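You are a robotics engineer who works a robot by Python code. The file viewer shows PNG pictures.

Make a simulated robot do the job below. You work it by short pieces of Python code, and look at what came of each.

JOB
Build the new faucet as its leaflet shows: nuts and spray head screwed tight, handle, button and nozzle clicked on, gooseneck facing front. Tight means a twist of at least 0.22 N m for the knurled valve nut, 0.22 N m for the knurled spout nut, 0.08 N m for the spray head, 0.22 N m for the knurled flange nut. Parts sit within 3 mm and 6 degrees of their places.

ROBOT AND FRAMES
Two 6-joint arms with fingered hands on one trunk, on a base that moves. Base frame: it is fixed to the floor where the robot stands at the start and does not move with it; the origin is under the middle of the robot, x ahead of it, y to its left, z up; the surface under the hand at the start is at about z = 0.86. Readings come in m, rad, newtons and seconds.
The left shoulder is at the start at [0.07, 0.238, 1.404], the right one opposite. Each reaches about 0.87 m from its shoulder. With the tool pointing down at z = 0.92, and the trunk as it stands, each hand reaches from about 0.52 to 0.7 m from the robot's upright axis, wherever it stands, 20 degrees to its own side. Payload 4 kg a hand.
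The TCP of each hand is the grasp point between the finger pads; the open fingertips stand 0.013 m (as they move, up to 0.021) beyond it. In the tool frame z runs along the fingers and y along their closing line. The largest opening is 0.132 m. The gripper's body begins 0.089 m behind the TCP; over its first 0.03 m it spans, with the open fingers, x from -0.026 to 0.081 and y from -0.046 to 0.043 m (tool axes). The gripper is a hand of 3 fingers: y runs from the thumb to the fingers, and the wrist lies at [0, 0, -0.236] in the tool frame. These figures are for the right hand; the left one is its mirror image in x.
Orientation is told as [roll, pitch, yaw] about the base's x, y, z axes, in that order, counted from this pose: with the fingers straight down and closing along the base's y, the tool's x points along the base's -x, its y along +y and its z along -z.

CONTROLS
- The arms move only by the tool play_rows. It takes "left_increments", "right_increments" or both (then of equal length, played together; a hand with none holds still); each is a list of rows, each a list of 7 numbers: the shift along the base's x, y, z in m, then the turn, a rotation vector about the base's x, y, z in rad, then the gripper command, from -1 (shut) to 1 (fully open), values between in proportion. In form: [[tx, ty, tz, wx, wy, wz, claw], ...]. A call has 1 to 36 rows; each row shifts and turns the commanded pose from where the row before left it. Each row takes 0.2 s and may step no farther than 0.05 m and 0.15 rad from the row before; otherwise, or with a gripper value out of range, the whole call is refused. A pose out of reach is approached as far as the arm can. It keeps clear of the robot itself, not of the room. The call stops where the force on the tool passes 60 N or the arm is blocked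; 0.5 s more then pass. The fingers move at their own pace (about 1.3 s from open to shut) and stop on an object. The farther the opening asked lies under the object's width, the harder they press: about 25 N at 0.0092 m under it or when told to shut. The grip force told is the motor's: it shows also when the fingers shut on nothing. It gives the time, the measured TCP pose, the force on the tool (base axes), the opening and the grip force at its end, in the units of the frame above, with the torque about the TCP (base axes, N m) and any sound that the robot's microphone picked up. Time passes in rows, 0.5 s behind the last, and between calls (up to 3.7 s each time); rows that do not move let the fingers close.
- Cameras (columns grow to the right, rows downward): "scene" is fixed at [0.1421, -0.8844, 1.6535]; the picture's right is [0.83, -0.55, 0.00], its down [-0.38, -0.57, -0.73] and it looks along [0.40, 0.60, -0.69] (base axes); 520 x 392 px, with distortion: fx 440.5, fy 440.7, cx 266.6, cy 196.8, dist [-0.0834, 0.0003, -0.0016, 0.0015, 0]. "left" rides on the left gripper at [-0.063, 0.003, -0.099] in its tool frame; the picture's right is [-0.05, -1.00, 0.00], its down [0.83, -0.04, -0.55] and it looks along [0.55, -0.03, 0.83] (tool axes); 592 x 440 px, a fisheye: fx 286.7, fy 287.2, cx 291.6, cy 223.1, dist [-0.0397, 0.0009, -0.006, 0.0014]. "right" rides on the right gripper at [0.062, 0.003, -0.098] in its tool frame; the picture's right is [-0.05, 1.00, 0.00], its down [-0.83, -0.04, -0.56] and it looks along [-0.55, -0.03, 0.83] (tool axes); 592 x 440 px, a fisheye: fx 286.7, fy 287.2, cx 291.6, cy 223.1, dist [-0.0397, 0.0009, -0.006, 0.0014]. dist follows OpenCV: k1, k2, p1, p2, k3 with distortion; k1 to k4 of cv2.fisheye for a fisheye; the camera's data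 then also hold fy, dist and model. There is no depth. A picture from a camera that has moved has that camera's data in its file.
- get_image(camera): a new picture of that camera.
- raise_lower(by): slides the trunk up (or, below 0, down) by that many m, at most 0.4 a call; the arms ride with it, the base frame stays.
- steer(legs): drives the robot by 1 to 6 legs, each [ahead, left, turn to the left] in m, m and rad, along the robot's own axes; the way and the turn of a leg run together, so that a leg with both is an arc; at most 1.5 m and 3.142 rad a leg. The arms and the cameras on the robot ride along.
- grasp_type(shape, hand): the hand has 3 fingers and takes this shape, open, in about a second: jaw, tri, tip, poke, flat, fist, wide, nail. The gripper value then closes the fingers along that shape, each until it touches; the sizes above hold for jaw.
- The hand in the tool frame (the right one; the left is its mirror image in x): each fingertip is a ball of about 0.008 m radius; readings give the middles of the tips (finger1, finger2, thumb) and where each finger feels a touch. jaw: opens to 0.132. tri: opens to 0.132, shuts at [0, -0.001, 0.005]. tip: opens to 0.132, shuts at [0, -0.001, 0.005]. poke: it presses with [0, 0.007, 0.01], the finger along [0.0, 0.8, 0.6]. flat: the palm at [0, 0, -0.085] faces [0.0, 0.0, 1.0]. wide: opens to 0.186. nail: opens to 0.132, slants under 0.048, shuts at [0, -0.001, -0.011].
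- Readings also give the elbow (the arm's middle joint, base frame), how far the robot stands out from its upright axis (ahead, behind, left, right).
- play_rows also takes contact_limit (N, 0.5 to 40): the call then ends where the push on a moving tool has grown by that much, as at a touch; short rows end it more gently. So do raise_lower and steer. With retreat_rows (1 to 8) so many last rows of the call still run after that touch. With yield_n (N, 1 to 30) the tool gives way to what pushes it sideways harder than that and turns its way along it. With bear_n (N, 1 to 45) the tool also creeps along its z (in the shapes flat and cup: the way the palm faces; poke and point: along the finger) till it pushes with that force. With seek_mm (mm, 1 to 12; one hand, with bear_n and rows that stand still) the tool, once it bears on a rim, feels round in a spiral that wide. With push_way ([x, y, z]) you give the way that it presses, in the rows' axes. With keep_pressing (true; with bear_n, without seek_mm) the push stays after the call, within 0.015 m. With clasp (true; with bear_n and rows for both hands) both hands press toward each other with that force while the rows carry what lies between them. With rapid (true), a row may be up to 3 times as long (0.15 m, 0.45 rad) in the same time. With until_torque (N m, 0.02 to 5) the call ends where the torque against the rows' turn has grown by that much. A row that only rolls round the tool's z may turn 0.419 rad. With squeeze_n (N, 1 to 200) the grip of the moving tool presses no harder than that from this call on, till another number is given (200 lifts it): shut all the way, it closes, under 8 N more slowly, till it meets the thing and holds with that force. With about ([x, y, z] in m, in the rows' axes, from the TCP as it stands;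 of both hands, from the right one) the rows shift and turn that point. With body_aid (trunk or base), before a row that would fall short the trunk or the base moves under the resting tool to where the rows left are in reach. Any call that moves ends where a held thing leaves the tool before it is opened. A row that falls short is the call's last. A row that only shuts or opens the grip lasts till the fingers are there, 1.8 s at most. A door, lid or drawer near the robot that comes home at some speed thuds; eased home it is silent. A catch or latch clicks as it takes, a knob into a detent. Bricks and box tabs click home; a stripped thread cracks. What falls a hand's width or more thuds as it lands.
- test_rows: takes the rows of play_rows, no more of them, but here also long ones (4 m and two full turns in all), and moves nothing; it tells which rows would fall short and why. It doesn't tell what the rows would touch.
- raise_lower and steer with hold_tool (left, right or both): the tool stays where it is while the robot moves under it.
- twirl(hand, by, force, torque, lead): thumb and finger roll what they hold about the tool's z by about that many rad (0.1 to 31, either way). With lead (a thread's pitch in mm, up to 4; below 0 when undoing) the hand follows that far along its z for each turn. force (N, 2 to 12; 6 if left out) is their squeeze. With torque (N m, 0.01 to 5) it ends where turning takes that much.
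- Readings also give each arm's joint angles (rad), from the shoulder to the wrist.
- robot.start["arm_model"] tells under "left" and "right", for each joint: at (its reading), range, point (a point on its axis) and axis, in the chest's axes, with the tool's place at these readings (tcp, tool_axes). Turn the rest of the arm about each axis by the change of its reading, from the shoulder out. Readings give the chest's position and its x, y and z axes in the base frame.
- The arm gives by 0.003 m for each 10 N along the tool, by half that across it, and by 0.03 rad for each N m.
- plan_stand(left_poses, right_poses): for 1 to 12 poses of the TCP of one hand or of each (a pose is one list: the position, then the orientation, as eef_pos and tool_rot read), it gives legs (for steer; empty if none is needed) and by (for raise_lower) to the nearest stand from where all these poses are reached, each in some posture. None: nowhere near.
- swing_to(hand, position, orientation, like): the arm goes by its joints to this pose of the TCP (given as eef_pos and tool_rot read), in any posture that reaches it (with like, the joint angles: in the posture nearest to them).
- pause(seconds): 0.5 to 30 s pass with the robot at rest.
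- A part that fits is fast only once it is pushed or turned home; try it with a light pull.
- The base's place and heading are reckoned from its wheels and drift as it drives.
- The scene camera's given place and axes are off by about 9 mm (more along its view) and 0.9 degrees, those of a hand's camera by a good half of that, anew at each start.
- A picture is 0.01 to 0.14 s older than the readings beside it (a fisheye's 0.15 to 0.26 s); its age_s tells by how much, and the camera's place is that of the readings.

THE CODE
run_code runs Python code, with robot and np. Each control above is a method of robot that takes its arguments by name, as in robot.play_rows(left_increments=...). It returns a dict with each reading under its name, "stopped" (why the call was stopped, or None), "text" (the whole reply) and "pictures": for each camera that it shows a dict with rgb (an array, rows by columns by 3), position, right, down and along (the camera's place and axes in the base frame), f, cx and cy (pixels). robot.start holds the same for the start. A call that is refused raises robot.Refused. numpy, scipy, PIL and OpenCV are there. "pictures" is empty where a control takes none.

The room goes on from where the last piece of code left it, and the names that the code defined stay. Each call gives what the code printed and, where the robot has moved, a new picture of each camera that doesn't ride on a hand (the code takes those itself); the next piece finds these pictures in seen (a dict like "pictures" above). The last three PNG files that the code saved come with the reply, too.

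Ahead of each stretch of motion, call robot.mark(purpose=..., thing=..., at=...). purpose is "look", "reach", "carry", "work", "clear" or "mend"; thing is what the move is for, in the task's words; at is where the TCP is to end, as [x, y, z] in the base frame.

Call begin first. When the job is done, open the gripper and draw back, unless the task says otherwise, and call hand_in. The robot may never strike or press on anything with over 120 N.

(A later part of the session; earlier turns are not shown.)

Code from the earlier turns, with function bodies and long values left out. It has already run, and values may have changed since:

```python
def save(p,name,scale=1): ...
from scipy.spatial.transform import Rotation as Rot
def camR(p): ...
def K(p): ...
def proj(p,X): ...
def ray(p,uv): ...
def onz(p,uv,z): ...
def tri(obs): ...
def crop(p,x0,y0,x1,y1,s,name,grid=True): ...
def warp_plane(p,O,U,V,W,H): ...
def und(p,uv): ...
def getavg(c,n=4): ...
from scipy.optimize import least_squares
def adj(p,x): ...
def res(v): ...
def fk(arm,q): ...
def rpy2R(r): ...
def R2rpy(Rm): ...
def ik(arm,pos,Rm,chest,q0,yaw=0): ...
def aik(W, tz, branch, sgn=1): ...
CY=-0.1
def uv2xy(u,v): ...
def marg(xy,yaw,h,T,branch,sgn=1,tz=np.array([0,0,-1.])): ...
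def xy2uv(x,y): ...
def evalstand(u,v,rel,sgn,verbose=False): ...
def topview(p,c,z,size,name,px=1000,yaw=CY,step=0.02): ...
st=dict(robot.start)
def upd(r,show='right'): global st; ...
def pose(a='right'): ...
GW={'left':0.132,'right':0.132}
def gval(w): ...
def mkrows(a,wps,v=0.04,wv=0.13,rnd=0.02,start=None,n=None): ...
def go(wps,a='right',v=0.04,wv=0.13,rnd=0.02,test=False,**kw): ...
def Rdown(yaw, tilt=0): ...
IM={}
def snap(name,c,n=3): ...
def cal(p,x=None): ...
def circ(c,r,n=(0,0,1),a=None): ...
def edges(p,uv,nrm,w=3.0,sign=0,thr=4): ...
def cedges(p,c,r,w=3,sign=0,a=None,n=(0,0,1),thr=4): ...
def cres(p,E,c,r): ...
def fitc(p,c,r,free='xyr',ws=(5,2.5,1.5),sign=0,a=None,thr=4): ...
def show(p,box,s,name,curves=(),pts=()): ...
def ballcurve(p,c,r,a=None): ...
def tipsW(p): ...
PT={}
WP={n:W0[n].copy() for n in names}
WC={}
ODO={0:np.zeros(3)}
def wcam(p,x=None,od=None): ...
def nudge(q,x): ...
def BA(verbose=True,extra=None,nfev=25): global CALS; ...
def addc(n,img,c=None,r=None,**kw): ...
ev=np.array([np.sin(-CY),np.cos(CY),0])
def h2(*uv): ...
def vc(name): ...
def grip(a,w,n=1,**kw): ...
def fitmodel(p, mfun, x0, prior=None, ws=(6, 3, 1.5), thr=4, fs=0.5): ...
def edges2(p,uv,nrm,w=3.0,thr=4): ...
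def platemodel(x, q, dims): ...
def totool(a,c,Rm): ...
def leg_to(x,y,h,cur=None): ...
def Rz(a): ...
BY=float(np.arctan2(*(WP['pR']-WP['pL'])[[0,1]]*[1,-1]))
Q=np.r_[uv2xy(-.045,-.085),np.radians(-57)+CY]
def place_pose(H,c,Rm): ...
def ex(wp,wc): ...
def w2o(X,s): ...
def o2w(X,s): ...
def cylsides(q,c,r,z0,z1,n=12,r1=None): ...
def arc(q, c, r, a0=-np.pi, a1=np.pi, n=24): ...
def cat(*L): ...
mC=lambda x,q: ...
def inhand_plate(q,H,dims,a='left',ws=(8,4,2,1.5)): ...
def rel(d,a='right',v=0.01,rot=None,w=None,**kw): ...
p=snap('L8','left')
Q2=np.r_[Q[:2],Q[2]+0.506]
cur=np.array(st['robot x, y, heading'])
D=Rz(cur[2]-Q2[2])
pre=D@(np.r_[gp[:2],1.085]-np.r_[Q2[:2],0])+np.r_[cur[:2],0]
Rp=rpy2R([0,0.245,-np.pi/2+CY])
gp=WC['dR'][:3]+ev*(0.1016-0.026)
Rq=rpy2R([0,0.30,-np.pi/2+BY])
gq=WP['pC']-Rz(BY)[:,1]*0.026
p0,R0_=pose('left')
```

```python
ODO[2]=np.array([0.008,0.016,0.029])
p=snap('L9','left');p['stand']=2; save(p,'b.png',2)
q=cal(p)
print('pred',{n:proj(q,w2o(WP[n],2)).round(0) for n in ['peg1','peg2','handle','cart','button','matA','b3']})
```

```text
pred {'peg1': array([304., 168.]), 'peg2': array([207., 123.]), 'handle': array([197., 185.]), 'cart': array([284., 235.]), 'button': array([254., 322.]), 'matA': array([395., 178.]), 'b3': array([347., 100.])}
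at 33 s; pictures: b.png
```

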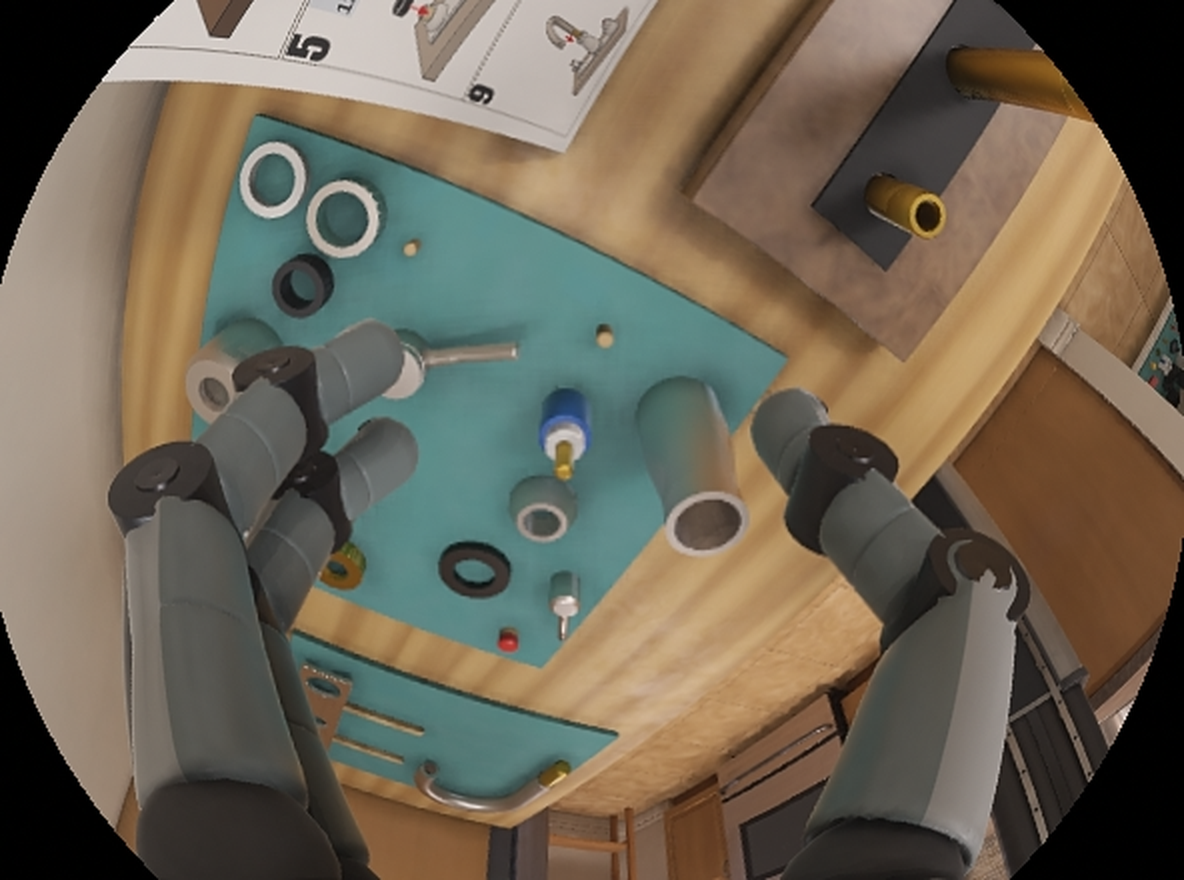

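```python
for n,uv in dict(peg1=(605,339),peg2=(410,249.5),cart=(563.5,473),button=(508,643),matA=(789,357),matB=(541,667),b3=(693,201),b2=(906,361),pL=(928,215),body=(706,523),nozzle=(565,605),handletip=(516,351),snut=(342,219.5),fnut=(302,290),dome=(213,391),vnut=(340,571),mat2A=(618,735)).items(): PT[n]['L9']=h2(*uv)
BA(extra=ex)
gp=WC['dR'][:3]+ev*(0.1016-0.026); go_=w2o(gp,2); Rp=rpy2R([0,0.245,-np.pi/2+CY-0.003-ODO[2][2]])
p0,R0_=pose('left')
r=go([([0.68,-0.05,1.07],),([go_[0],go_[1]-0.005,1.03],Rp,0.070)],'left',rnd=0.08)
if not r['stopped']: r=upd(robot.raise_lower(by=-0.09),'left')
p=snap('L10','left');p['stand']=2; save(p,'a.png',2)
```

```text
cost 51.41196232469251 370
S [ -2.1562  -3.4497   6.8296   5.8912  -7.487  -10.2774] 
L [-0.1658  0.6524  4.9348 -2.7392  5.3593 -1.5678] [0.5878 0.8195 1.1082 1.9021 2.4724 2.7749] 
R [ -4.7402  -1.2937 -14.5829   0.0209   0.0437  -2.8685] [1.1259 1.1805 1.5103 3.3089 2.726  3.0108]
{}
dR [0.6978 0.2361 0.8835 0.0204] ['L1', 'L0']
{1: array([0.0098, 0.0216, 0.0393]), 2: array([0.0067, 0.0148, 0.0247]), 0: array([0., 0., 0.])}
l t34.5 stop: None pos [ 0.6253 -0.2359  1.0783] rpy [-0.003  0.002 -1.267] F [0.1, -0.6, -0.3] M [-0.02, 0.02, 0.0] w 0.0719 g 0.0 chest 1.392
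   left hand out of reach, approached as far as the arm can : row 3 (row 3: joint 5 at its end (1 is at the shoulder); short by 0.026 m and 0.0 rad)
   left joints allow a turn about the tool's z of : [3.84, -2.094]
l t36.1 stop: None pos [ 0.6243 -0.2357  0.9883] rpy [-0.001  0.    -1.267] F [0.5, -0.6, -0.4] M [0.0, -0.03, 0.0] w 0.0719 g 0.1 chest 1.302
at 36 s; pictures: scene, a.png
```

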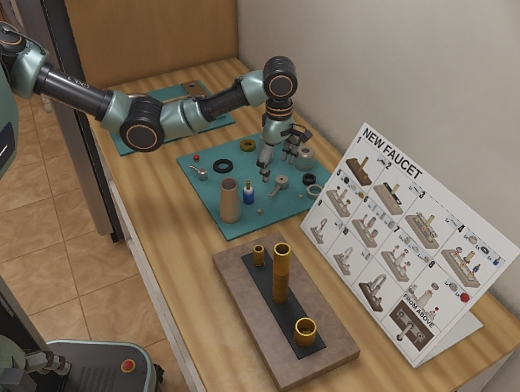

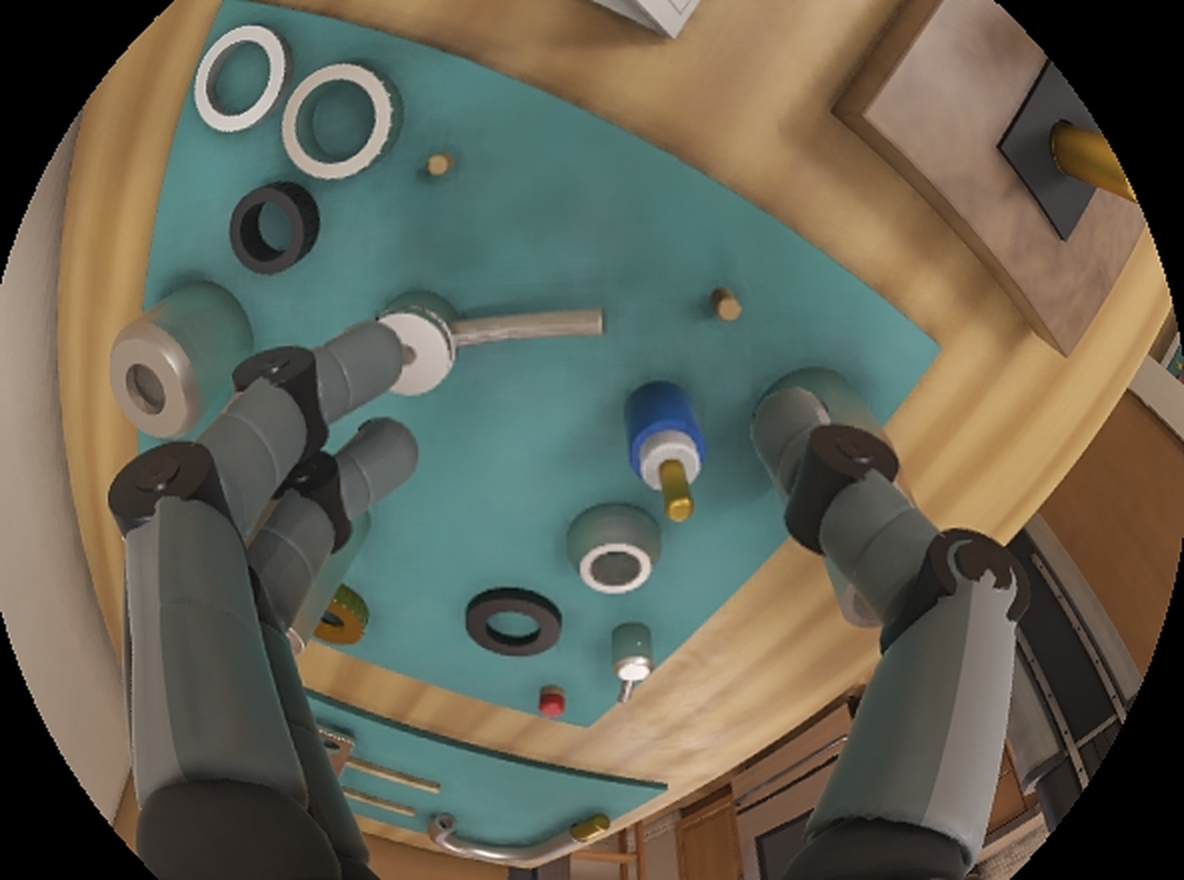

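```python
class Stop(Exception): pass
def go(wps,a='right',v=0.04,wv=0.13,rnd=0.02,test=False,force=False,**kw):
    rows,w=mkrows(a,wps,v,wv,rnd)
    if len(rows)>36: raise Stop('too many rows %d'%len(rows))
    t=robot.test_rows(**{a+'_increments':rows})['text']
    if test: print(len(rows),t); return
    if 'every row is in reach' not in t and not force: raise Stop(t)
    r=upd(robot.play_rows(**{a+'_increments':rows},**kw),a); GW[a]=w if not r['stopped'] else GW[a]
    if any('out of reach' in k for k in r) and not force: raise Stop('out of reach')
    return r
def upd(r,show='right'):
    st.update({k:v for k,v in r.items() if k not in('pictures',)})
    for a in ([show] if show in('left','right') else ['left','right'] if show else []):
        print(a[0],'t%.1f'%r['time_s'],'STOP '+r['stopped'][:150] if r['stopped'] else '','pos',np.array(r[a+'_eef_pos']),'rpy',np.array(r[a+'_tool_rot']),'F',r[a+'_wrist_force'],'M',r[a+'_moment'],'w',r[a+'_width'],'g',r[a+'_grasp_force'],'chest %.3f'%r['chest position'][2])
    other={'left':'right_','right':'left_'}.get(show,'###')
    for k in r:
        if k not in robot.start and k!='taken' and 'joints allow' not in k and not k.startswith('stopped in') and not k.startswith(other): print('  ',k,':',r[k])
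    return r
robot.mark(purpose='reach',thing='deck plate',at=[go_[0],go_[1],0.886])
r=go([([0.68,-0.20,1.02],),([0.735,-0.04,1.02],),([0.735,0.13,1.01],rpy2R([0,0.15,-1.6])),([go_[0],go_[1]-0.005,0.95],Rp,0.070)],'left',rnd=0.04)
p=snap('L11','left');p['stand']=2; save(p,'a.png',2)
```

```text
l t40.4  pos [0.7123 0.2867 0.9484] rpy [-0.002  0.246 -1.697] F [0.2, -0.8, -0.5] M [-0.01, -0.02, 0.01] w 0.0706 g 0.2 chest 1.303
at 40 s; pictures: scene, a.png
```

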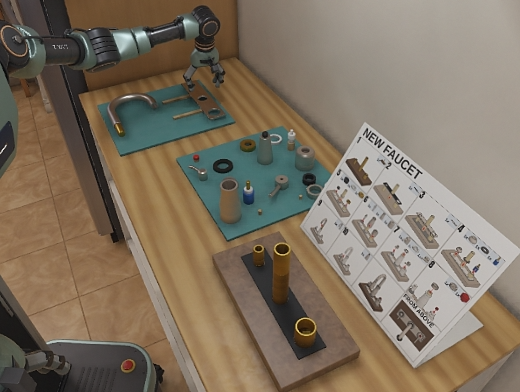

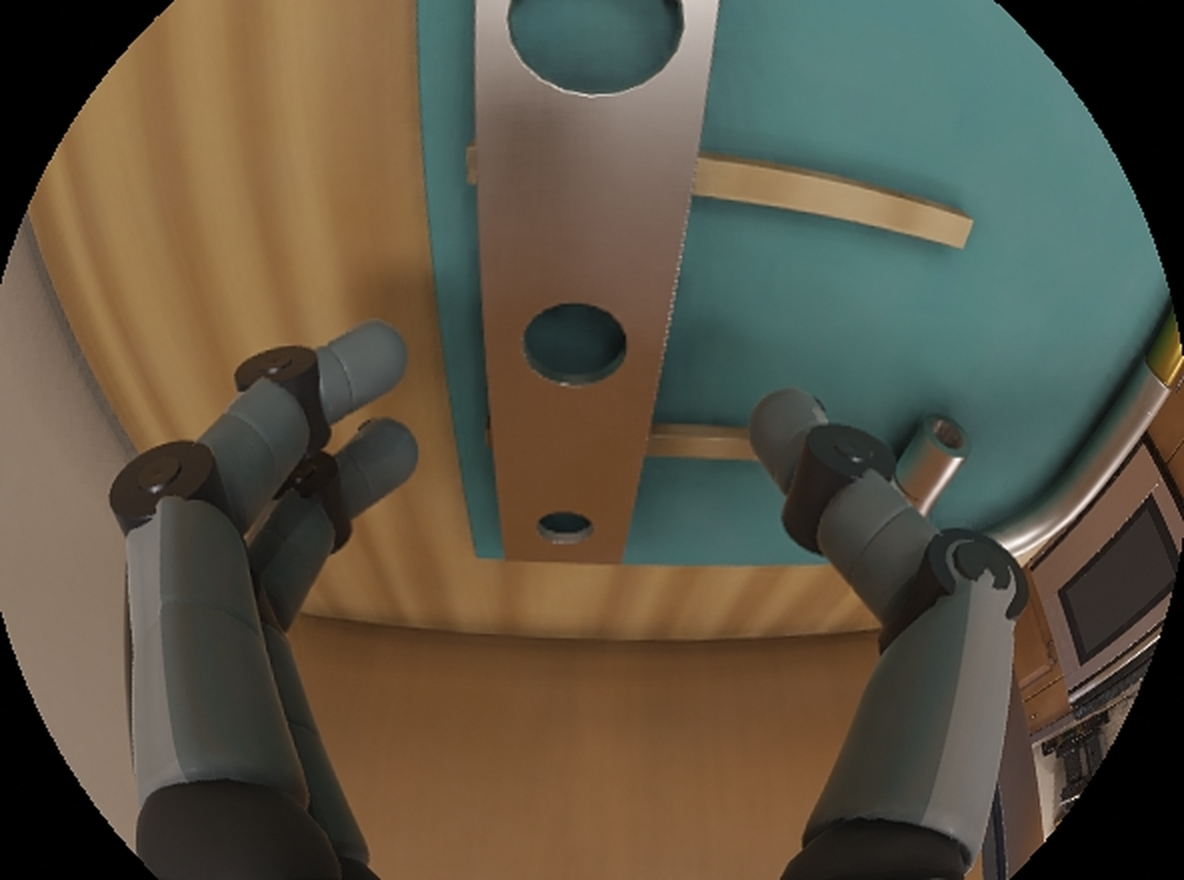

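```python
x0=np.r_[WC['dR'][:3]+ev*.1025,0,0,CY-.002,.0287,.1335,.1025,.0204,.0169,.0129]
xx,E,e,sd=fitmodel([vc('L0'),vc('L1'),vc('L2')],lambda x,q:platemodel(x,q,np.r_[x[6:],.0]),x0,ws=(3,2,1.5)); print(xx,e,sd)
DD=np.r_[xx[6:],0.0]
q=cal(IM['L11'])
xp,E,e,sd=fitmodel(q,lambda x,q:platemodel(x,q,DD),np.r_[w2o(xx[:3],2),0,0,xx[5]-ODO[2][2]],ws=(5,3,1.5)); print(xp,e,sd)
show(q,(200,0,400,300),4,'a.png',[platemodel(xp,q,DD)[0]])
```

```text
[ 0.708   0.3365  0.8839  0.004   0.006  -0.1007  0.0289  0.1314  0.1009  0.0204  0.0162  0.0123] (544, 575, 0.28) [0.0001 0.0002 0.0001 0.0011 0.0036 0.0007 0.0001 0.0002 0.0002 0.     0.0001 0.0001]
[ 0.7174  0.3166  0.8825  0.0052 -0.0003 -0.1256] (196, 207, 0.32) [0.0001 0.0001 0.0002 0.0017 0.008  0.0007]
at 40 s; pictures: a.png
```

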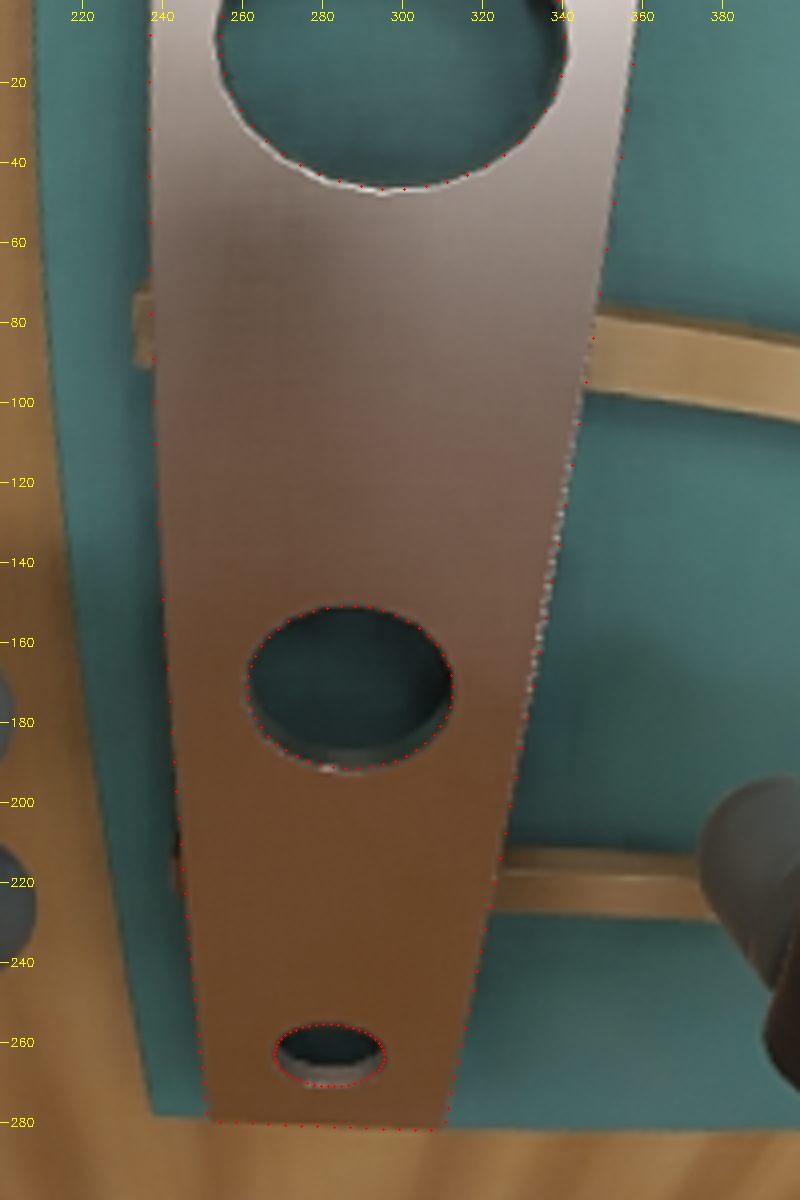

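```python
g=xp[:3]-Rz(xp[5])[:,1]*0.026; Rp=rpy2R([0,0.235,-np.pi/2+xp[5]])
r=go([([g[0],g[1],0.905],Rp)],'left',v=0.03)
r=rel([0,0,-0.0195],'left',v=0.007,contact_limit=3)
r=grip('left',0.0)
print(st['left_fingertips'])
robot.mark(purpose='carry',thing='deck plate',at=[0.45,-0.5,0.91])
r=rel([0,0,0.03],'left',v=0.012)
p=snap('L12','left');p['stand']=2;q=cal(p)
HD=totool('left',xp[:3]+[0,0,.03],Rot.from_euler('xyz',xp[3:6]).as_matrix())
HD,xg=inhand_plate(q,HD,DD); print(HD)
show(q,(130,0,470,400),2.5,'a.png',[platemodel(xg,q,DD)[0]])
```

```text
l t41.6  pos [0.7154 0.2906 0.9065] rpy [ 0.     0.229 -1.702] F [-0.1, 0.3, 0.2] M [-0.02, 0.03, 0.01] w 0.0706 g 0.1 chest 1.303
l t42.9  pos [0.7148 0.2906 0.887 ] rpy [ 0.     0.229 -1.7  ] F [-0.2, 0.7, 0.8] M [-0.01, -0.02, -0.02] w 0.0707 g 0.0 chest 1.303
   left_touch : [[-0.0156, 0.0459, 0.0157], None, None]
l t44.3  pos [0.7143 0.2905 0.8868] rpy [ 0.002  0.229 -1.7  ] F [-0.9, -0.3, 1.1] M [0.03, -0.08, -0.01] w 0.0525 g 25.0 chest 1.303
   left_mean force : [0.32, 0.0, 0.86]
   left_touch : [[-0.0118, 0.0296, 0.005], [0.011, 0.0296, 0.0064], [0.0001, -0.0279, 0.0044]]
[[-0.0115, 0.0348, 0.0049], [0.0126, 0.0343, 0.0051], [-0.0002, -0.0343, 0.0045]]
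l t46.0  pos [0.7165 0.2895 0.9174] rpy [ 0.     0.227 -1.7  ] F [0.0, -0.6, -2.8] M [-0.07, 0.01, 0.01] w 0.0503 g 25.4 chest 1.303
   left_touch : [[-0.0111, 0.0313, 0.0044], [0.0124, 0.0295, 0.0142], [-0.0001, -0.0264, 0.0041]]
plate [ 0.7188  0.3153  0.912   0.0153 -0.0084 -0.1607] (42, 48, 0.34) [0.0001 0.0003 0.0003 0.0015 0.0072 0.0019]
(array([ 0.024 , -0.0011,  0.0111]), array([[-0.0288,  0.9772,  0.2104],
       [ 0.9995,  0.0313, -0.0088],
       [-0.0152,  0.2101, -0.9776]]))
at 46 s; pictures: scene, a.png
```

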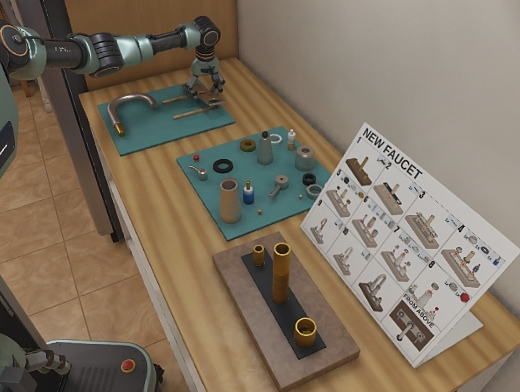

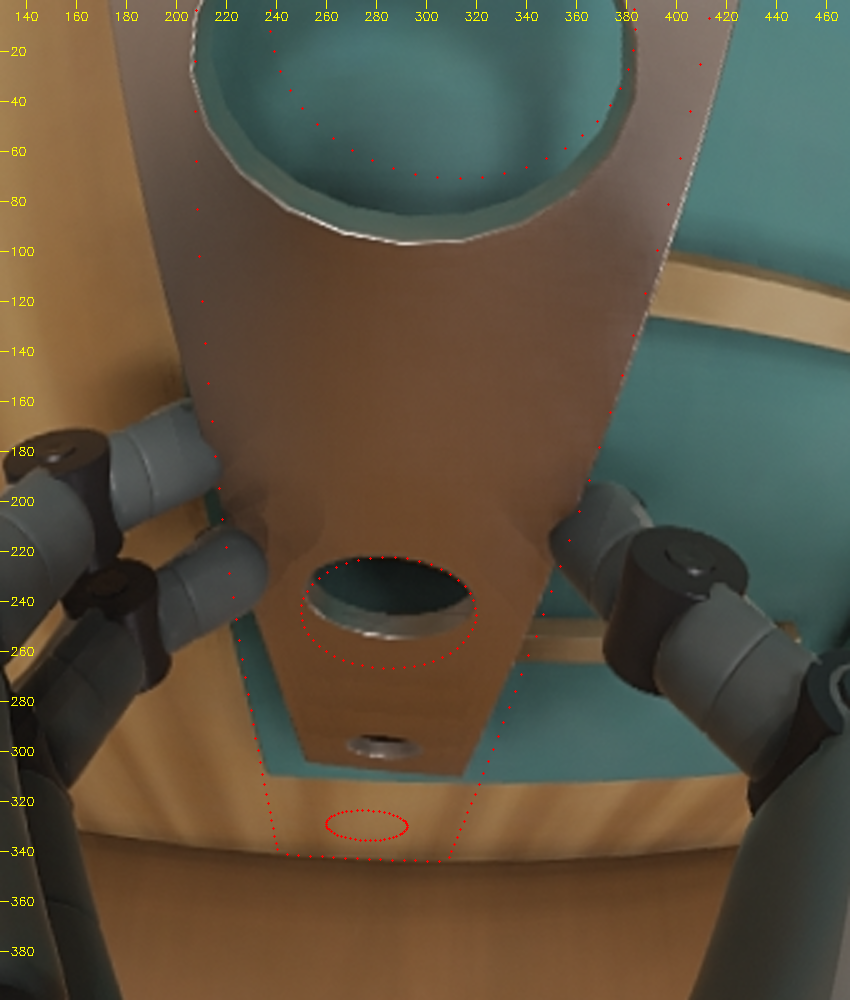

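```python
q=cal(IM['L12']); p_,R_=pose('left')
pts={'farL':((-1,1),(251.5,304)),'farR':((1,1),(314,309.5))}
def f(x):
    Rm=Rot.from_euler('xyz',x[3:]).as_matrix()
    X=np.array([[DD[0],DD[1],0],[-DD[0],DD[1],0],[0,-DD[4],0],[0,DD[4],0],[DD[4],0,0],[-DD[4],0,0],[0,-DD[2]+DD[3],0]])@Rm.T+x[:3]
    return (proj(q,X)-[(251.5,304),(314,309.5),(285,222),(285,255),(252,238),(318,240),(295,96.5)]).ravel()
o_=least_squares(f,np.r_[xp[:3]+[0,0,.025],-0.2,0,xp[5]],x_scale=1e-3); print(o_.x,o_.fun.round(1))
xg,E,e,sd=fitmodel(q,lambda x,q:platemodel(x,q,DD),o_.x,ws=(5,3,1.5)); print(xg,e,xp)
HD=totool('left',xg[:3],Rot.from_euler('xyz',xg[3:6]).as_matrix());print(HD)
def best_stand(poses,arm,us,vs,hs_,Hs,top=6,cur=None):
    out=[]; sg=1 if arm=='left' else -1
    T_=np.array([p for p,_ in poses]);Z=np.array([R[:,2] for _,R in poses])
    for h in hs_:
        rl=np.radians(h); umax=0.29-(0.235*abs(np.cos(rl))+0.228*abs(np.sin(rl)))
        for u in us:
            if u>umax+1e-6: continue
            for v in vs:
                M=np.array([marg(uv2xy(u,v),rl+CY,H,T_,0,sg,Z)[0] for H in Hs])
                out.append((round(float(M.max(0).min()),3),round(u,3),round(v,2),h,[round(float(t),2) for t in Hs[M.argmax(0)]]))
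    return out
Hs=np.arange(1.16,1.49,0.04)
for nm,yaw,s in [('X',-np.pi/2,0.0),('Y',np.pi/2,-0.016)]:
    Rq=rpy2R([0,0.53 if nm=='X' else 0.39,yaw+BY]); gq=WP['pC']-Rz(BY)[:,1]*s
    out=best_stand([([gq[0],gq[1],1.07],Rq),([gq[0],gq[1],.91],Rq)],'left',[-.045,-.1,0.0,0.05],np.arange(-.7,.11,.05),range(-70,11,10),Hs)
    for v in np.arange(-.7,.11,.1): print(nm,max([o for o in out if abs(o[2]-v)<.001]))
```

```text
[ 0.7189  0.3184  0.9051 -0.2045  0.023  -0.1273] [-1.1  1.  -0.5 -0.8  1.5  0.1 -0.2 -1.3  0.5 -0.5  0.7  1.4 -1.  -0. ]
[ 0.7192  0.3189  0.9047 -0.2012  0.0667 -0.1253] (157, 180, 0.31) [ 0.7174  0.3166  0.8825  0.0052 -0.0003 -0.1256]
(array([ 0.0259, -0.0011,  0.019 ]), array([[-0.0112,  0.9097,  0.415 ],
       [ 0.9978, -0.0172,  0.0645],
       [ 0.0658,  0.4148, -0.9075]]))
X (0.055, -0.1, np.float64(-0.7), 0, [1.48, 1.32])
X (0.032, -0.1, np.float64(-0.6), -10, [1.48, 1.36])
X (0.011, -0.1, np.float64(-0.5), -10, [1.48, 1.36])
X (0.019, -0.1, np.float64(-0.4), -20, [1.48, 1.36])
X (0.014, -0.1, np.float64(-0.3), -30, [1.48, 1.32])
X (0.009, -0.045, np.float64(-0.2), -40, [1.48, 1.32])
X (0.0, -0.1, np.float64(-0.1), -60, [1.44, 1.28])
X (-0.007, -0.045, np.float64(0.0), -70, [1.4, 1.24])
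X (-0.086, -0.045, np.float64(0.1), -70, [1.28, 1.16])
Y (0.083, 0.0, np.float64(-0.7), -10, [1.48, 1.4])
Y (0.087, -0.1, np.float64(-0.6), -20, [1.48, 1.36])
Y (0.087, -0.1, np.float64(-0.5), -30, [1.48, 1.4])
Y (0.073, -0.1, np.float64(-0.4), -30, [1.48, 1.4])
Y (0.088, -0.1, np.float64(-0.3), -40, [1.48, 1.4])
Y (0.102, -0.1, np.float64(-0.2), -50, [1.48, 1.36])
Y (0.119, -0.1, np.float64(-0.1), -60, [1.48, 1.36])
Y (0.124, -0.045, np.float64(0.0), -70, [1.48, 1.36])
Y (0.087, -0.045, np.float64(0.1), -70, [1.4, 1.24])
at 46 s; pictures: none, as the robot has not moved
```

```python
robot.mark(purpose='mend',thing='deck plate',at=[g[0],g[1],0.887])
p_,R_=pose('left'); ax=Rz(xp[5])[:,0]
tR=Rot.from_rotvec(ax*0.2).as_matrix()@R_
r=go([([p_[0]-0.001,p_[1]-0.002,0.887],tR)],'left',v=0.005,contact_limit=5)
p=snap('L13','left');p['stand']=2;save(p,'a.png',1.5)
```

```text
l t47.9  pos [0.7158 0.2877 0.8903] rpy [ 0.006  0.44  -1.699] F [-0.2, -0.1, 0.4] M [-0.01, -0.11, 0.02] w 0.0503 g 25.5 chest 1.303
   left_touch : [[-0.0115, 0.0307, 0.0057], [0.0113, 0.0298, 0.0129], [-0.0004, -0.0268, 0.0036]]
at 48 s; pictures: scene, a.png
```

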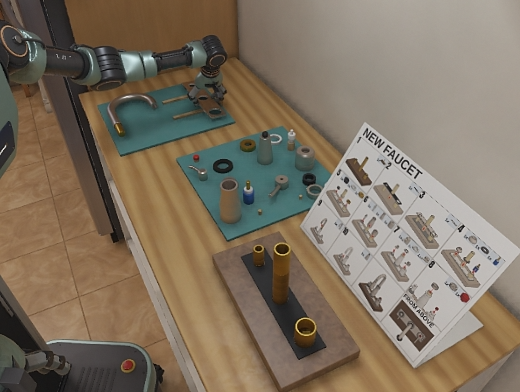

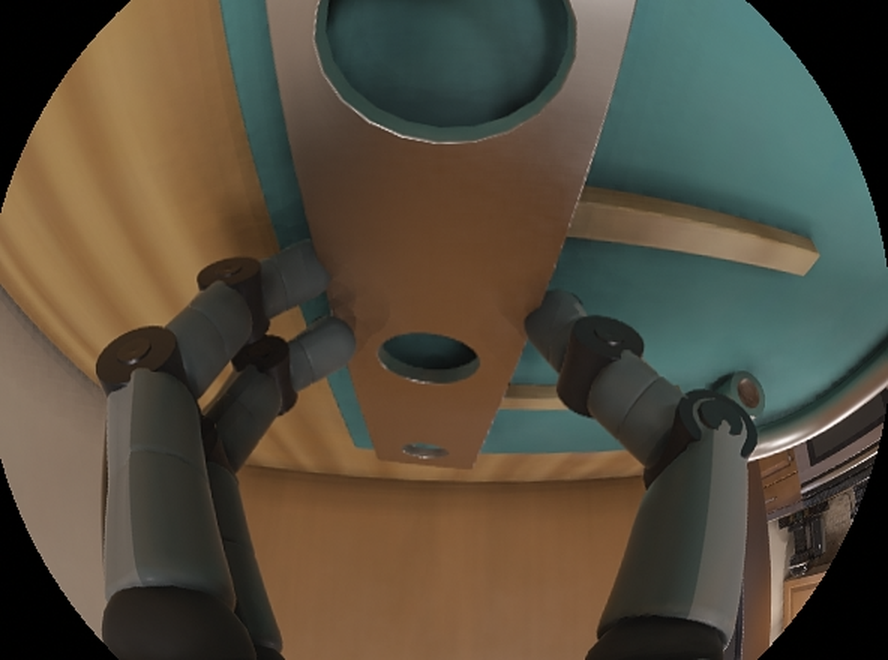

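```python
grip('left',0.075)
Rp=rpy2R([0,0.58,-np.pi/2+xp[5]]); g=xp[:3]+Rz(xp[5])[:,1]*0.002
r=go([([g[0],g[1],0.91],Rp)],'left',v=0.015)
r=upd(robot.grasp_type(shape='tip',hand='left'),'left'); GW['left']=0.132; print(st['left_fingertips'])
p=snap('L14','left');p['stand']=2;save(p,'a.png',1.5)
```

```text
l t50.0  pos [0.7161 0.2872 0.8864] rpy [ 0.001  0.434 -1.702] F [-0.8, -0.6, 1.5] M [0.01, 0.02, 0.02] w 0.0767 g 0.0 chest 1.303
   left_mean force : [0.0, 0.28, 1.24]
l t51.3  pos [0.7171 0.3211 0.9105] rpy [ 0.002  0.581 -1.694] F [-0.8, -0.2, 0.3] M [0.0, -0.02, -0.03] w 0.0766 g 0.1 chest 1.303
l t52.2  pos [0.7169 0.3194 0.9102] rpy [ 0.003  0.581 -1.694] F [0.5, -0.3, 0.8] M [0.03, -0.01, 0.03] w 0.1264 g 0.1 chest 1.303
[[-0.0124, 0.0728, 0.0045], [0.0125, 0.0743, 0.0053], [-0.0007, -0.0738, 0.0043]]
at 52 s; pictures: scene, a.png
```

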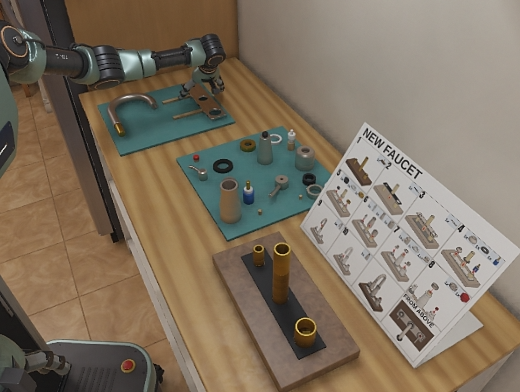

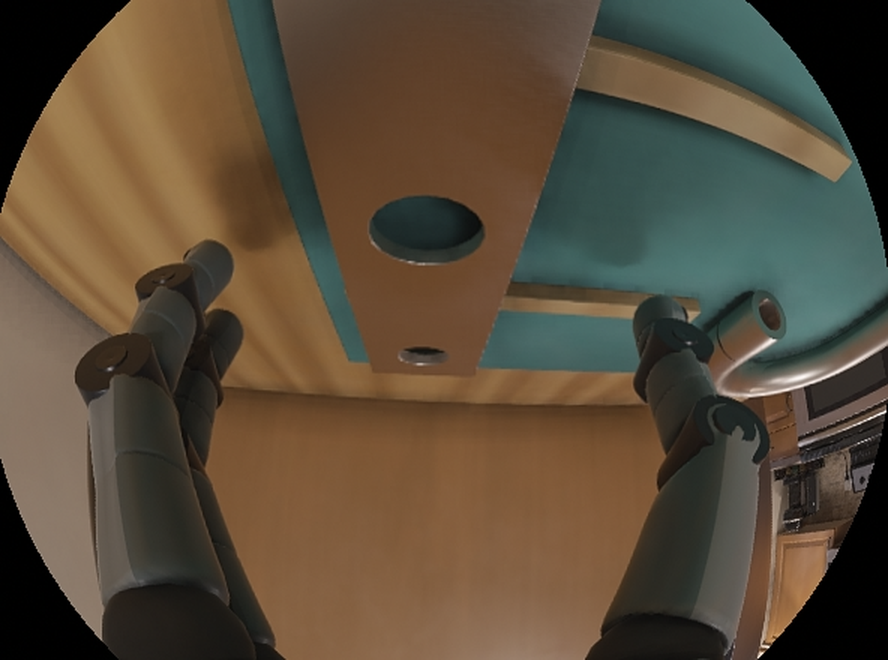

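```python
r=grip('left',0.072); print(st['left_fingertips'])
q=cal(IM['L14'])
xp2,E,e,sd=fitmodel(q,lambda x,q:platemodel(x,q,DD),xp,ws=(8,5,3,1.5)); print(xp2,e,sd)
p=snap('L15','left');p['stand']=2;save(p,'a.png',1.5)
```

```text
l t53.9  pos [0.7169 0.3195 0.9103] rpy [ 0.003  0.581 -1.694] F [0.7, 0.3, 0.1] M [0.04, -0.01, 0.04] w 0.0713 g 0.1 chest 1.303
   left_mean force : [0.04, 0.06, -0.04]
[[-0.0115, 0.0434, 0.0049], [0.0116, 0.0425, 0.005], [0.0006, -0.0458, 0.0039]]
[ 0.7194  0.3181  0.8839  0.003   0.0032 -0.1137] (150, 166, 0.32) [0.0001 0.0001 0.0001 0.0008 0.0046 0.0007]
at 54 s; pictures: scene, a.png
```

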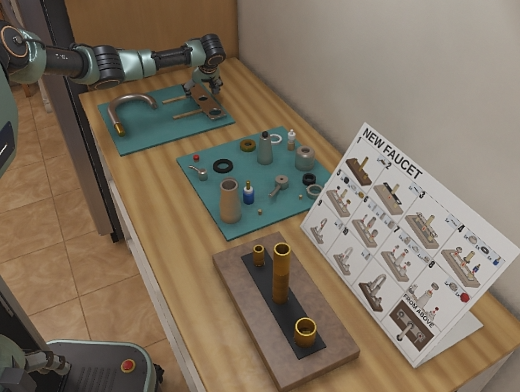

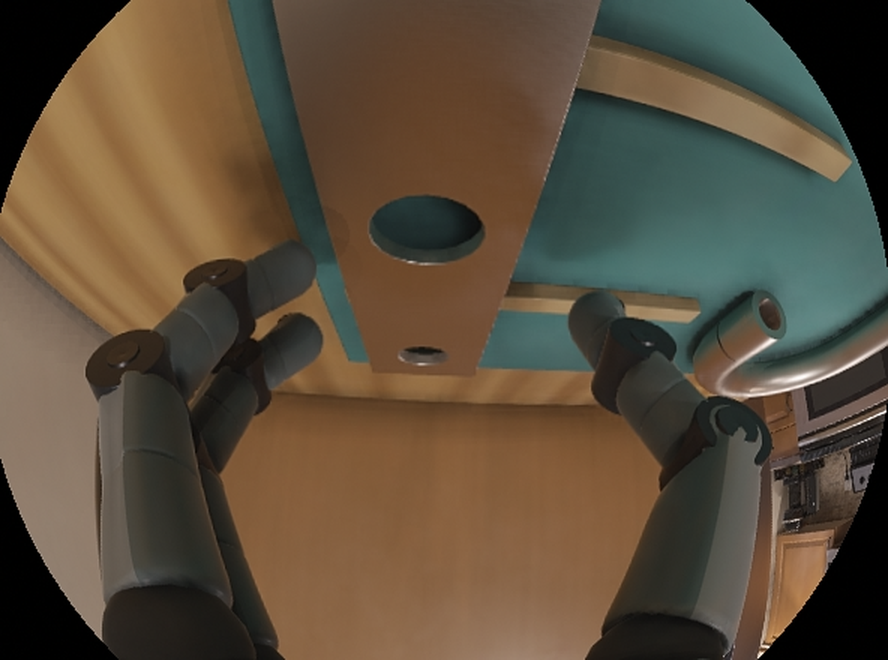

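```python
for n,uv in dict(peg1=(729,308),peg2=(438,164),cart=(680,510),button=(552,708),matA=(940,346),matB=(588,727),b3=(862,116),b2=(1067,356),nozzle=(634,670),snut=(336,121),fnut=(267,231),dome=(144,387),mat2A=(667,787)).items(): PT[n]['L10']=h2(*uv)
PT['wB']={'L10':h2(240,78),'L9':h2(272,180),'R0':np.array([357.5,276.])};WP['wB']=np.array([.79,-.255,.876])
PT['ring']={'L10':h2(513,624),'L9':h2(474,572),'L0':np.array([391.5,181.])};WP['ring']=np.array([.59,-.01,.877])
PT['flange']={'L10':h2(615,567),'L9':h2(542,522)};WP['flange']=np.array([.56,-.09,.89])
PT['wA']={'S0':np.array([274,138.3]),'L4':np.array([184.5,352.])};WP['wA']=np.array([.785,.01,.876])
PT['pump']={'S0':np.array([291.3,129.8]),'L4':np.array([164.5,360.5])};WP['pump']=np.array([.80,-.045,.935])
BA(extra=ex)
for n in ['flange','ring','cart','fnut','wA','vnut','pump','body','dome','nozzle','wB','handle','snut','button','spray','pL','pC','pR','b1','matA']: print(n,WP[n],xy2uv(*WP[n][:2]))
gz=dict(flange=.884,ring=.882,cart=.905,fnut=.882,wA=.882,vnut=.882,pump=.925,body=.955,dome=.905,nozzle=.893,wB=.882,handle=.888,snut=.884,button=.885)
picks={n:(WP[n][0],WP[n][1],z) for n,z in gz.items()}
places=dict(L=(*WP['pL'][:2],.915),L2=(*WP['pL'][:2],1.01),C=(*WP['pC'][:2],.965),C2=(*WP['pC'][:2],1.14),R=(*WP['pR'][:2],.93),R2=(*WP['pR'][:2],1.0))
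far={'pump':8,'dome':8,'wB':3,'wA':3,'C2':8}
hs=np.arange(1.1,1.495,0.015); R=[]
for r_ in range(-62,-30,3):
    rl=np.radians(r_); um=0.292-(0.235*np.cos(rl)+0.2*abs(np.sin(rl)))
    for u in (um,um-.015,um-.03):
        for v in np.arange(-0.2,-0.02,0.015):
            e=evalstand(u,v,rl,1); R.append((round(float(e[0]),3),e[1],round(float(u),3),round(float(v),3),r_))
R.sort(reverse=True)
for x in R[:6]: print(x)
x=R[0]; evalstand(x[2],x[3],np.radians(x[4]),1,True)
```

```text
cost 60.21740775028769 426
S [ -2.4286  -3.1923   7.1342   5.4825  -7.6256 -10.2989] 
L [-0.2762  0.5969  4.9796 -2.7307  5.864  -1.0995] [0.5708 0.8102 1.106  1.8043 2.3362 2.6969] 
R [ -4.7921  -1.2348 -14.6896   0.2757  -0.0206  -2.8707] [1.1234 1.1768 1.5189 3.254  2.7056 2.9663]
{"('p', 'L9')": 1.0}
dR [0.6979 0.2361 0.8833 0.0204] ['L1', 'L0']
{1: array([0.0098, 0.0216, 0.039 ]), 2: array([0.0061, 0.0143, 0.024 ]), 0: array([0., 0., 0.])}
flange [ 0.5597 -0.0945  0.8897] [ 0.5663 -0.0382]
ring [ 0.5872 -0.012   0.8742] [0.5855 0.0467]
cart [ 0.5723 -0.1716  0.937 ] [ 0.5865 -0.1136]
fnut [ 0.7502 -0.1983  0.8839] [ 0.7663 -0.1224]
wA [0.7819 0.0096 0.8773] [0.777  0.0876]
vnut [0.6953 0.0266 0.883 ] [0.6892 0.0959]
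pump [ 0.7991 -0.0502  0.9353] [0.8001 0.0298]
body [ 0.506  -0.1939  0.9734] [ 0.5228 -0.1424]
dome [ 0.7864 -0.134   0.9204] [ 0.7959 -0.0548]
nozzle [ 0.5173 -0.0255  0.8964] [0.5173 0.0262]
wB [ 0.7861 -0.2564  0.8762] [ 0.8078 -0.1767]
handle [ 0.679  -0.1704  0.8934] [ 0.6926 -0.1018]
snut [ 0.7314 -0.2472  0.8863] [ 0.7524 -0.1729]
button [0.5383 0.0569 0.8837] [0.5299 0.1103]
spray [ 0.7049 -0.0543  0.9645] [0.7068 0.0164]
pL [ 0.4704 -0.3746  0.9434] [ 0.5055 -0.3258]
pC [ 0.4555 -0.4753  1.0498] [ 0.5007 -0.4275]
pR [ 0.4406 -0.5759  0.9378] [ 0.4959 -0.529 ]
b1 [ 0.3479 -0.6306  0.8928] [ 0.4091 -0.5927]
matA [ 0.4581 -0.2576  0.8686] [ 0.4815 -0.2106]
(0.003, 'wB+', -0.016, -0.14, -38)
(0.001, 'button+', -0.017, -0.11, -41)
(0.001, 'C2', -0.015, -0.185, -35)
(-0.0, 'button+', -0.015, -0.2, -35)
(-0.001, 'wB+', -0.016, -0.125, -38)
(-0.001, 'button+', -0.016, -0.155, -38)
flange 0.134 (np.float64(1.2), np.float64(1.49))
flange+ 0.117 (np.float64(1.28), np.float64(1.49))
ring 0.109 (np.float64(1.32), np.float64(1.49))
ring+ 0.073 (np.float64(1.41), np.float64(1.49))
cart 0.11 (np.float64(1.29), np.float64(1.49))
cart+ 0.077 (np.float64(1.37), np.float64(1.49))
fnut 0.036 (np.float64(1.16), np.float64(1.32))
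fnut+ 0.036 (np.float64(1.23), np.float64(1.41))
wA 0.049 (np.float64(1.1), np.float64(1.35))
wA+ 0.049 (np.float64(1.19), np.float64(1.43))
vnut 0.073 (np.float64(1.2), np.float64(1.47))
vnut+ 0.075 (np.float64(1.29), np.float64(1.49))
pump 0.053 (np.float64(1.12), np.float64(1.4))
pump+ 0.053 (np.float64(1.2), np.float64(1.47))
body 0.08 (np.float64(1.38), np.float64(1.49))
body+ 0.024 (np.float64(1.47), np.float64(1.49))
dome 0.052 (np.float64(1.12), np.float64(1.38))
dome+ 0.053 (np.float64(1.2), np.float64(1.46))
nozzle 0.122 (np.float64(1.37), np.float64(1.49))
nozzle+ 0.042 (np.float64(1.44), np.float64(1.49))
wB 0.003 None
wB+ 0.003 None
handle 0.072 (np.float64(1.23), np.float64(1.47))
handle+ 0.073 (np.float64(1.31), np.float64(1.49))
snut 0.037 (np.float64(1.16), np.float64(1.34))
snut+ 0.036 (np.float64(1.25), np.float64(1.41))
button 0.088 (np.float64(1.41), np.float64(1.49))
button+ 0.006 (np.float64(1.49), np.float64(1.49))
L 0.067 (np.float64(1.34), np.float64(1.49))
L2 0.051 (np.float64(1.43), np.float64(1.49))
C 0.031 (np.float64(1.32), np.float64(1.49))
C2 0.007 (np.float64(1.47), np.float64(1.49))
R 0.003 None
R2 0.003 None
at 54 s; pictures: none, as the robot has not moved
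```

```python
for h,v in [(-44,-.12),(-46,-.115)]:
    xy=uv2xy(-.018,v)
    print(h,{n:round(float(max(marg(xy,np.radians(h)+CY,H,np.array([p]),0)[0][0] for H in hs)),3) for n,p in list(picks.items())+list(places.items())})
g=xp2[:3]+Rz(xp2[5])[:,1]*0.0065; Rp=rpy2R([0,0.05,-np.pi/2+xp2[5]])
cur=np.array(st['robot x, y, heading'])
for H in (1.3,1.25,1.2,1.15): print(H,marg(cur[:2],cur[2],H,np.array([[g[0],g[1],z] for z in (.886,.94,.99)]),0,1,Rp[:,2])[0])
```

```text
-44 {'flange': 0.134, 'ring': 0.104, 'cart': 0.12, 'fnut': 0.045, 'wA': 0.048, 'vnut': 0.064, 'pump': 0.033, 'body': 0.089, 'dome': 0.034, 'nozzle': 0.093, 'wB': 0.003, 'handle': 0.082, 'snut': 0.042, 'button': 0.064, 'L': 0.087, 'L2': 0.045, 'C': 0.051, 'C2': -0.006, 'R': 0.021, 'R2': 0.021}
-46 {'flange': 0.127, 'ring': 0.1, 'cart': 0.125, 'fnut': 0.046, 'wA': 0.043, 'vnut': 0.063, 'pump': 0.037, 'body': 0.095, 'dome': 0.036, 'nozzle': 0.083, 'wB': 0.007, 'handle': 0.086, 'snut': 0.047, 'button': 0.056, 'L': 0.094, 'L2': 0.043, 'C': 0.058, 'C2': -0.009, 'R': 0.028, 'R2': 0.028}
1.3 [-0.0098  0.003   0.0109]
1.25 [0.0022 0.0109 0.0149]
1.2 [0.0104 0.0149 0.0148]
1.15 [0.0147 0.0148 0.0094]
at 54 s; pictures: none, as the robot has not moved
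```

```python
robot.mark(purpose='mend',thing='deck plate',at=[g[0],g[1],0.886])
r=upd(robot.raise_lower(by=-0.095,hold_tool='left'),'left')
r=go([([g[0],g[1],0.902],Rp)],'left',v=0.02)
p=snap('L16','left');p['stand']=2;q=cal(p)
xp3,E,e,sd=fitmodel(q,lambda x,q:platemodel(x,q,DD),xp2,ws=(6,3,1.5)); print(xp3,e)
g=xp3[:3]+Rz(xp3[5])[:,1]*0.0065
r=go([([g[0],g[1],xp3[2]+0.002],rpy2R([0,0.04,-np.pi/2+xp3[5]]))],'left',v=0.006,contact_limit=3)
r=grip('left',0.0); print(st['left_fingertips'])
robot.mark(purpose='carry',thing='deck plate',at=[0.455,-0.47,0.96])
r=rel([0,0,0.025],'left',v=0.01)
p=snap('L17','left');p['stand']=2;q=cal(p)
HD=totool('left',xp3[:3]+[0,0,.025],Rot.from_euler('xyz',xp3[3:6]).as_matrix())
HD,xg=inhand_plate(q,HD,DD); print(HD)
show(q,(130,0,470,420),2.5,'a.png',[platemodel(xg,q,DD)[0]])
```

```text
l t56.0  pos [0.7166 0.3191 0.9118] rpy [ 0.003  0.581 -1.694] F [0.3, -1.3, -0.7] M [0.01, 0.01, -0.01] w 0.0713 g 0.0 chest 1.208
l t57.7  pos [0.7197 0.3256 0.9011] rpy [-0.008  0.044 -1.688] F [-0.9, 0.0, 0.4] M [0.03, 0.0, 0.0] w 0.0713 g 0.0 chest 1.208
[ 0.7203  0.3176  0.8821  0.0001  0.0049 -0.1138] (150, 164, 0.36)
l t59.0  pos [0.7209 0.3245 0.884 ] rpy [ 0.006  0.041 -1.677] F [-0.3, -0.1, 0.6] M [-0.02, -0.04, 0.01] w 0.0713 g 0.1 chest 1.208
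   left_touch : [[-0.0163, 0.0447, 0.0146], None, None]
l t60.3  pos [0.7214 0.3242 0.8842] rpy [ 0.008  0.041 -1.677] F [1.5, 0.0, 2.3] M [-0.04, -0.1, 0.01] w 0.0563 g 17.0 chest 1.208
   left_mean force : [0.88, -0.05, 1.33]
   left_touch : [[-0.0148, 0.0334, 0.0116], [0.0121, 0.0277, 0.0046], [0.0, -0.03, 0.0038]]
[[-0.0122, 0.0338, 0.0048], [0.0121, 0.0352, 0.0048], [-0.0004, -0.0382, 0.0036]]
l t61.6  pos [0.7227 0.3235 0.9074] rpy [ 0.006  0.039 -1.678] F [-0.5, 0.7, -3.0] M [0.05, 0.02, 0.02] w 0.0516 g 25.2 chest 1.209
   left_touch : [[-0.0108, 0.0273, 0.0044], [0.0121, 0.0279, 0.0049], [0.0005, -0.0298, 0.004]]
plate [ 0.7204  0.3185  0.9067  0.0047  0.0072 -0.1126] (135, 153, 0.36) [0.0001 0.0001 0.0001 0.001  0.0059 0.0007]
(array([-0.0052, -0.0018,  0.0005]), array([[-0.0056,  0.9994,  0.0342],
       [ 0.9999,  0.0052,  0.0132],
       [ 0.013 ,  0.0343, -0.9993]]))
at 62 s; pictures: scene, a.png
```

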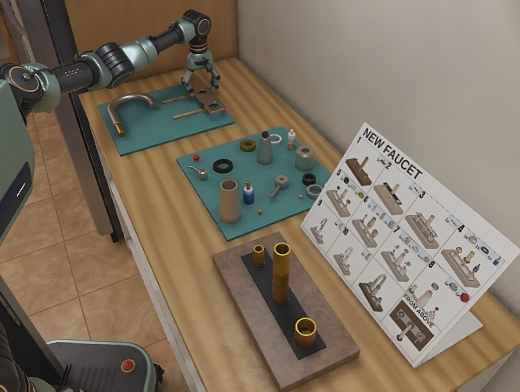

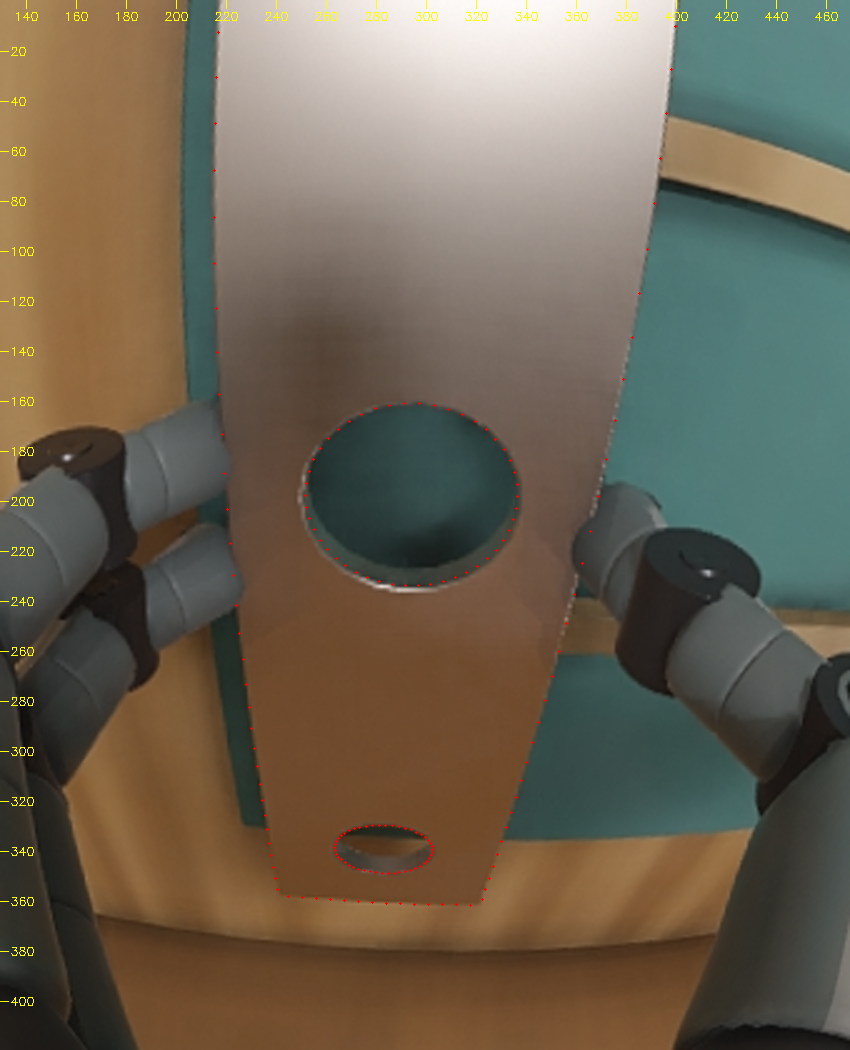

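```python
s=snap('S1','scene'); q=cal(s)
def truepose(s_): 
    c=np.array(st['robot x, y, heading']); return np.r_[o2w(np.r_[c[:2],0],s_)[:2],c[2]+ODO[s_][2]]
tp_=truepose(2); print(tp_,xy2uv(*tp_[:2]),np.degrees(tp_[2]-CY))
def rob(x,y,z): return np.r_[tp_[:2],0]+Rz(tp_[2])@np.array([x,y,z])
cabs=[np.array([np.r_[uv2xy(u,v),z] for v in np.linspace(-.3,.4,40)]) for u,z in [(.31,.1)]]
show(q,(60,320,210,392),8,'a.png',cabs+[np.array([rob(.235,y,.076) for y in np.linspace(-.2,.2,21)]),np.array([rob(.235,y,.25) for y in np.linspace(-.2,.2,21)]+[rob(x,.215,.25) for x in np.linspace(-.2,.24,23)])])
```

```text
[-0.0491 -0.0813 -0.619 ] [-0.0407 -0.0858] -29.738795746997134
at 62 s; pictures: a.png
```

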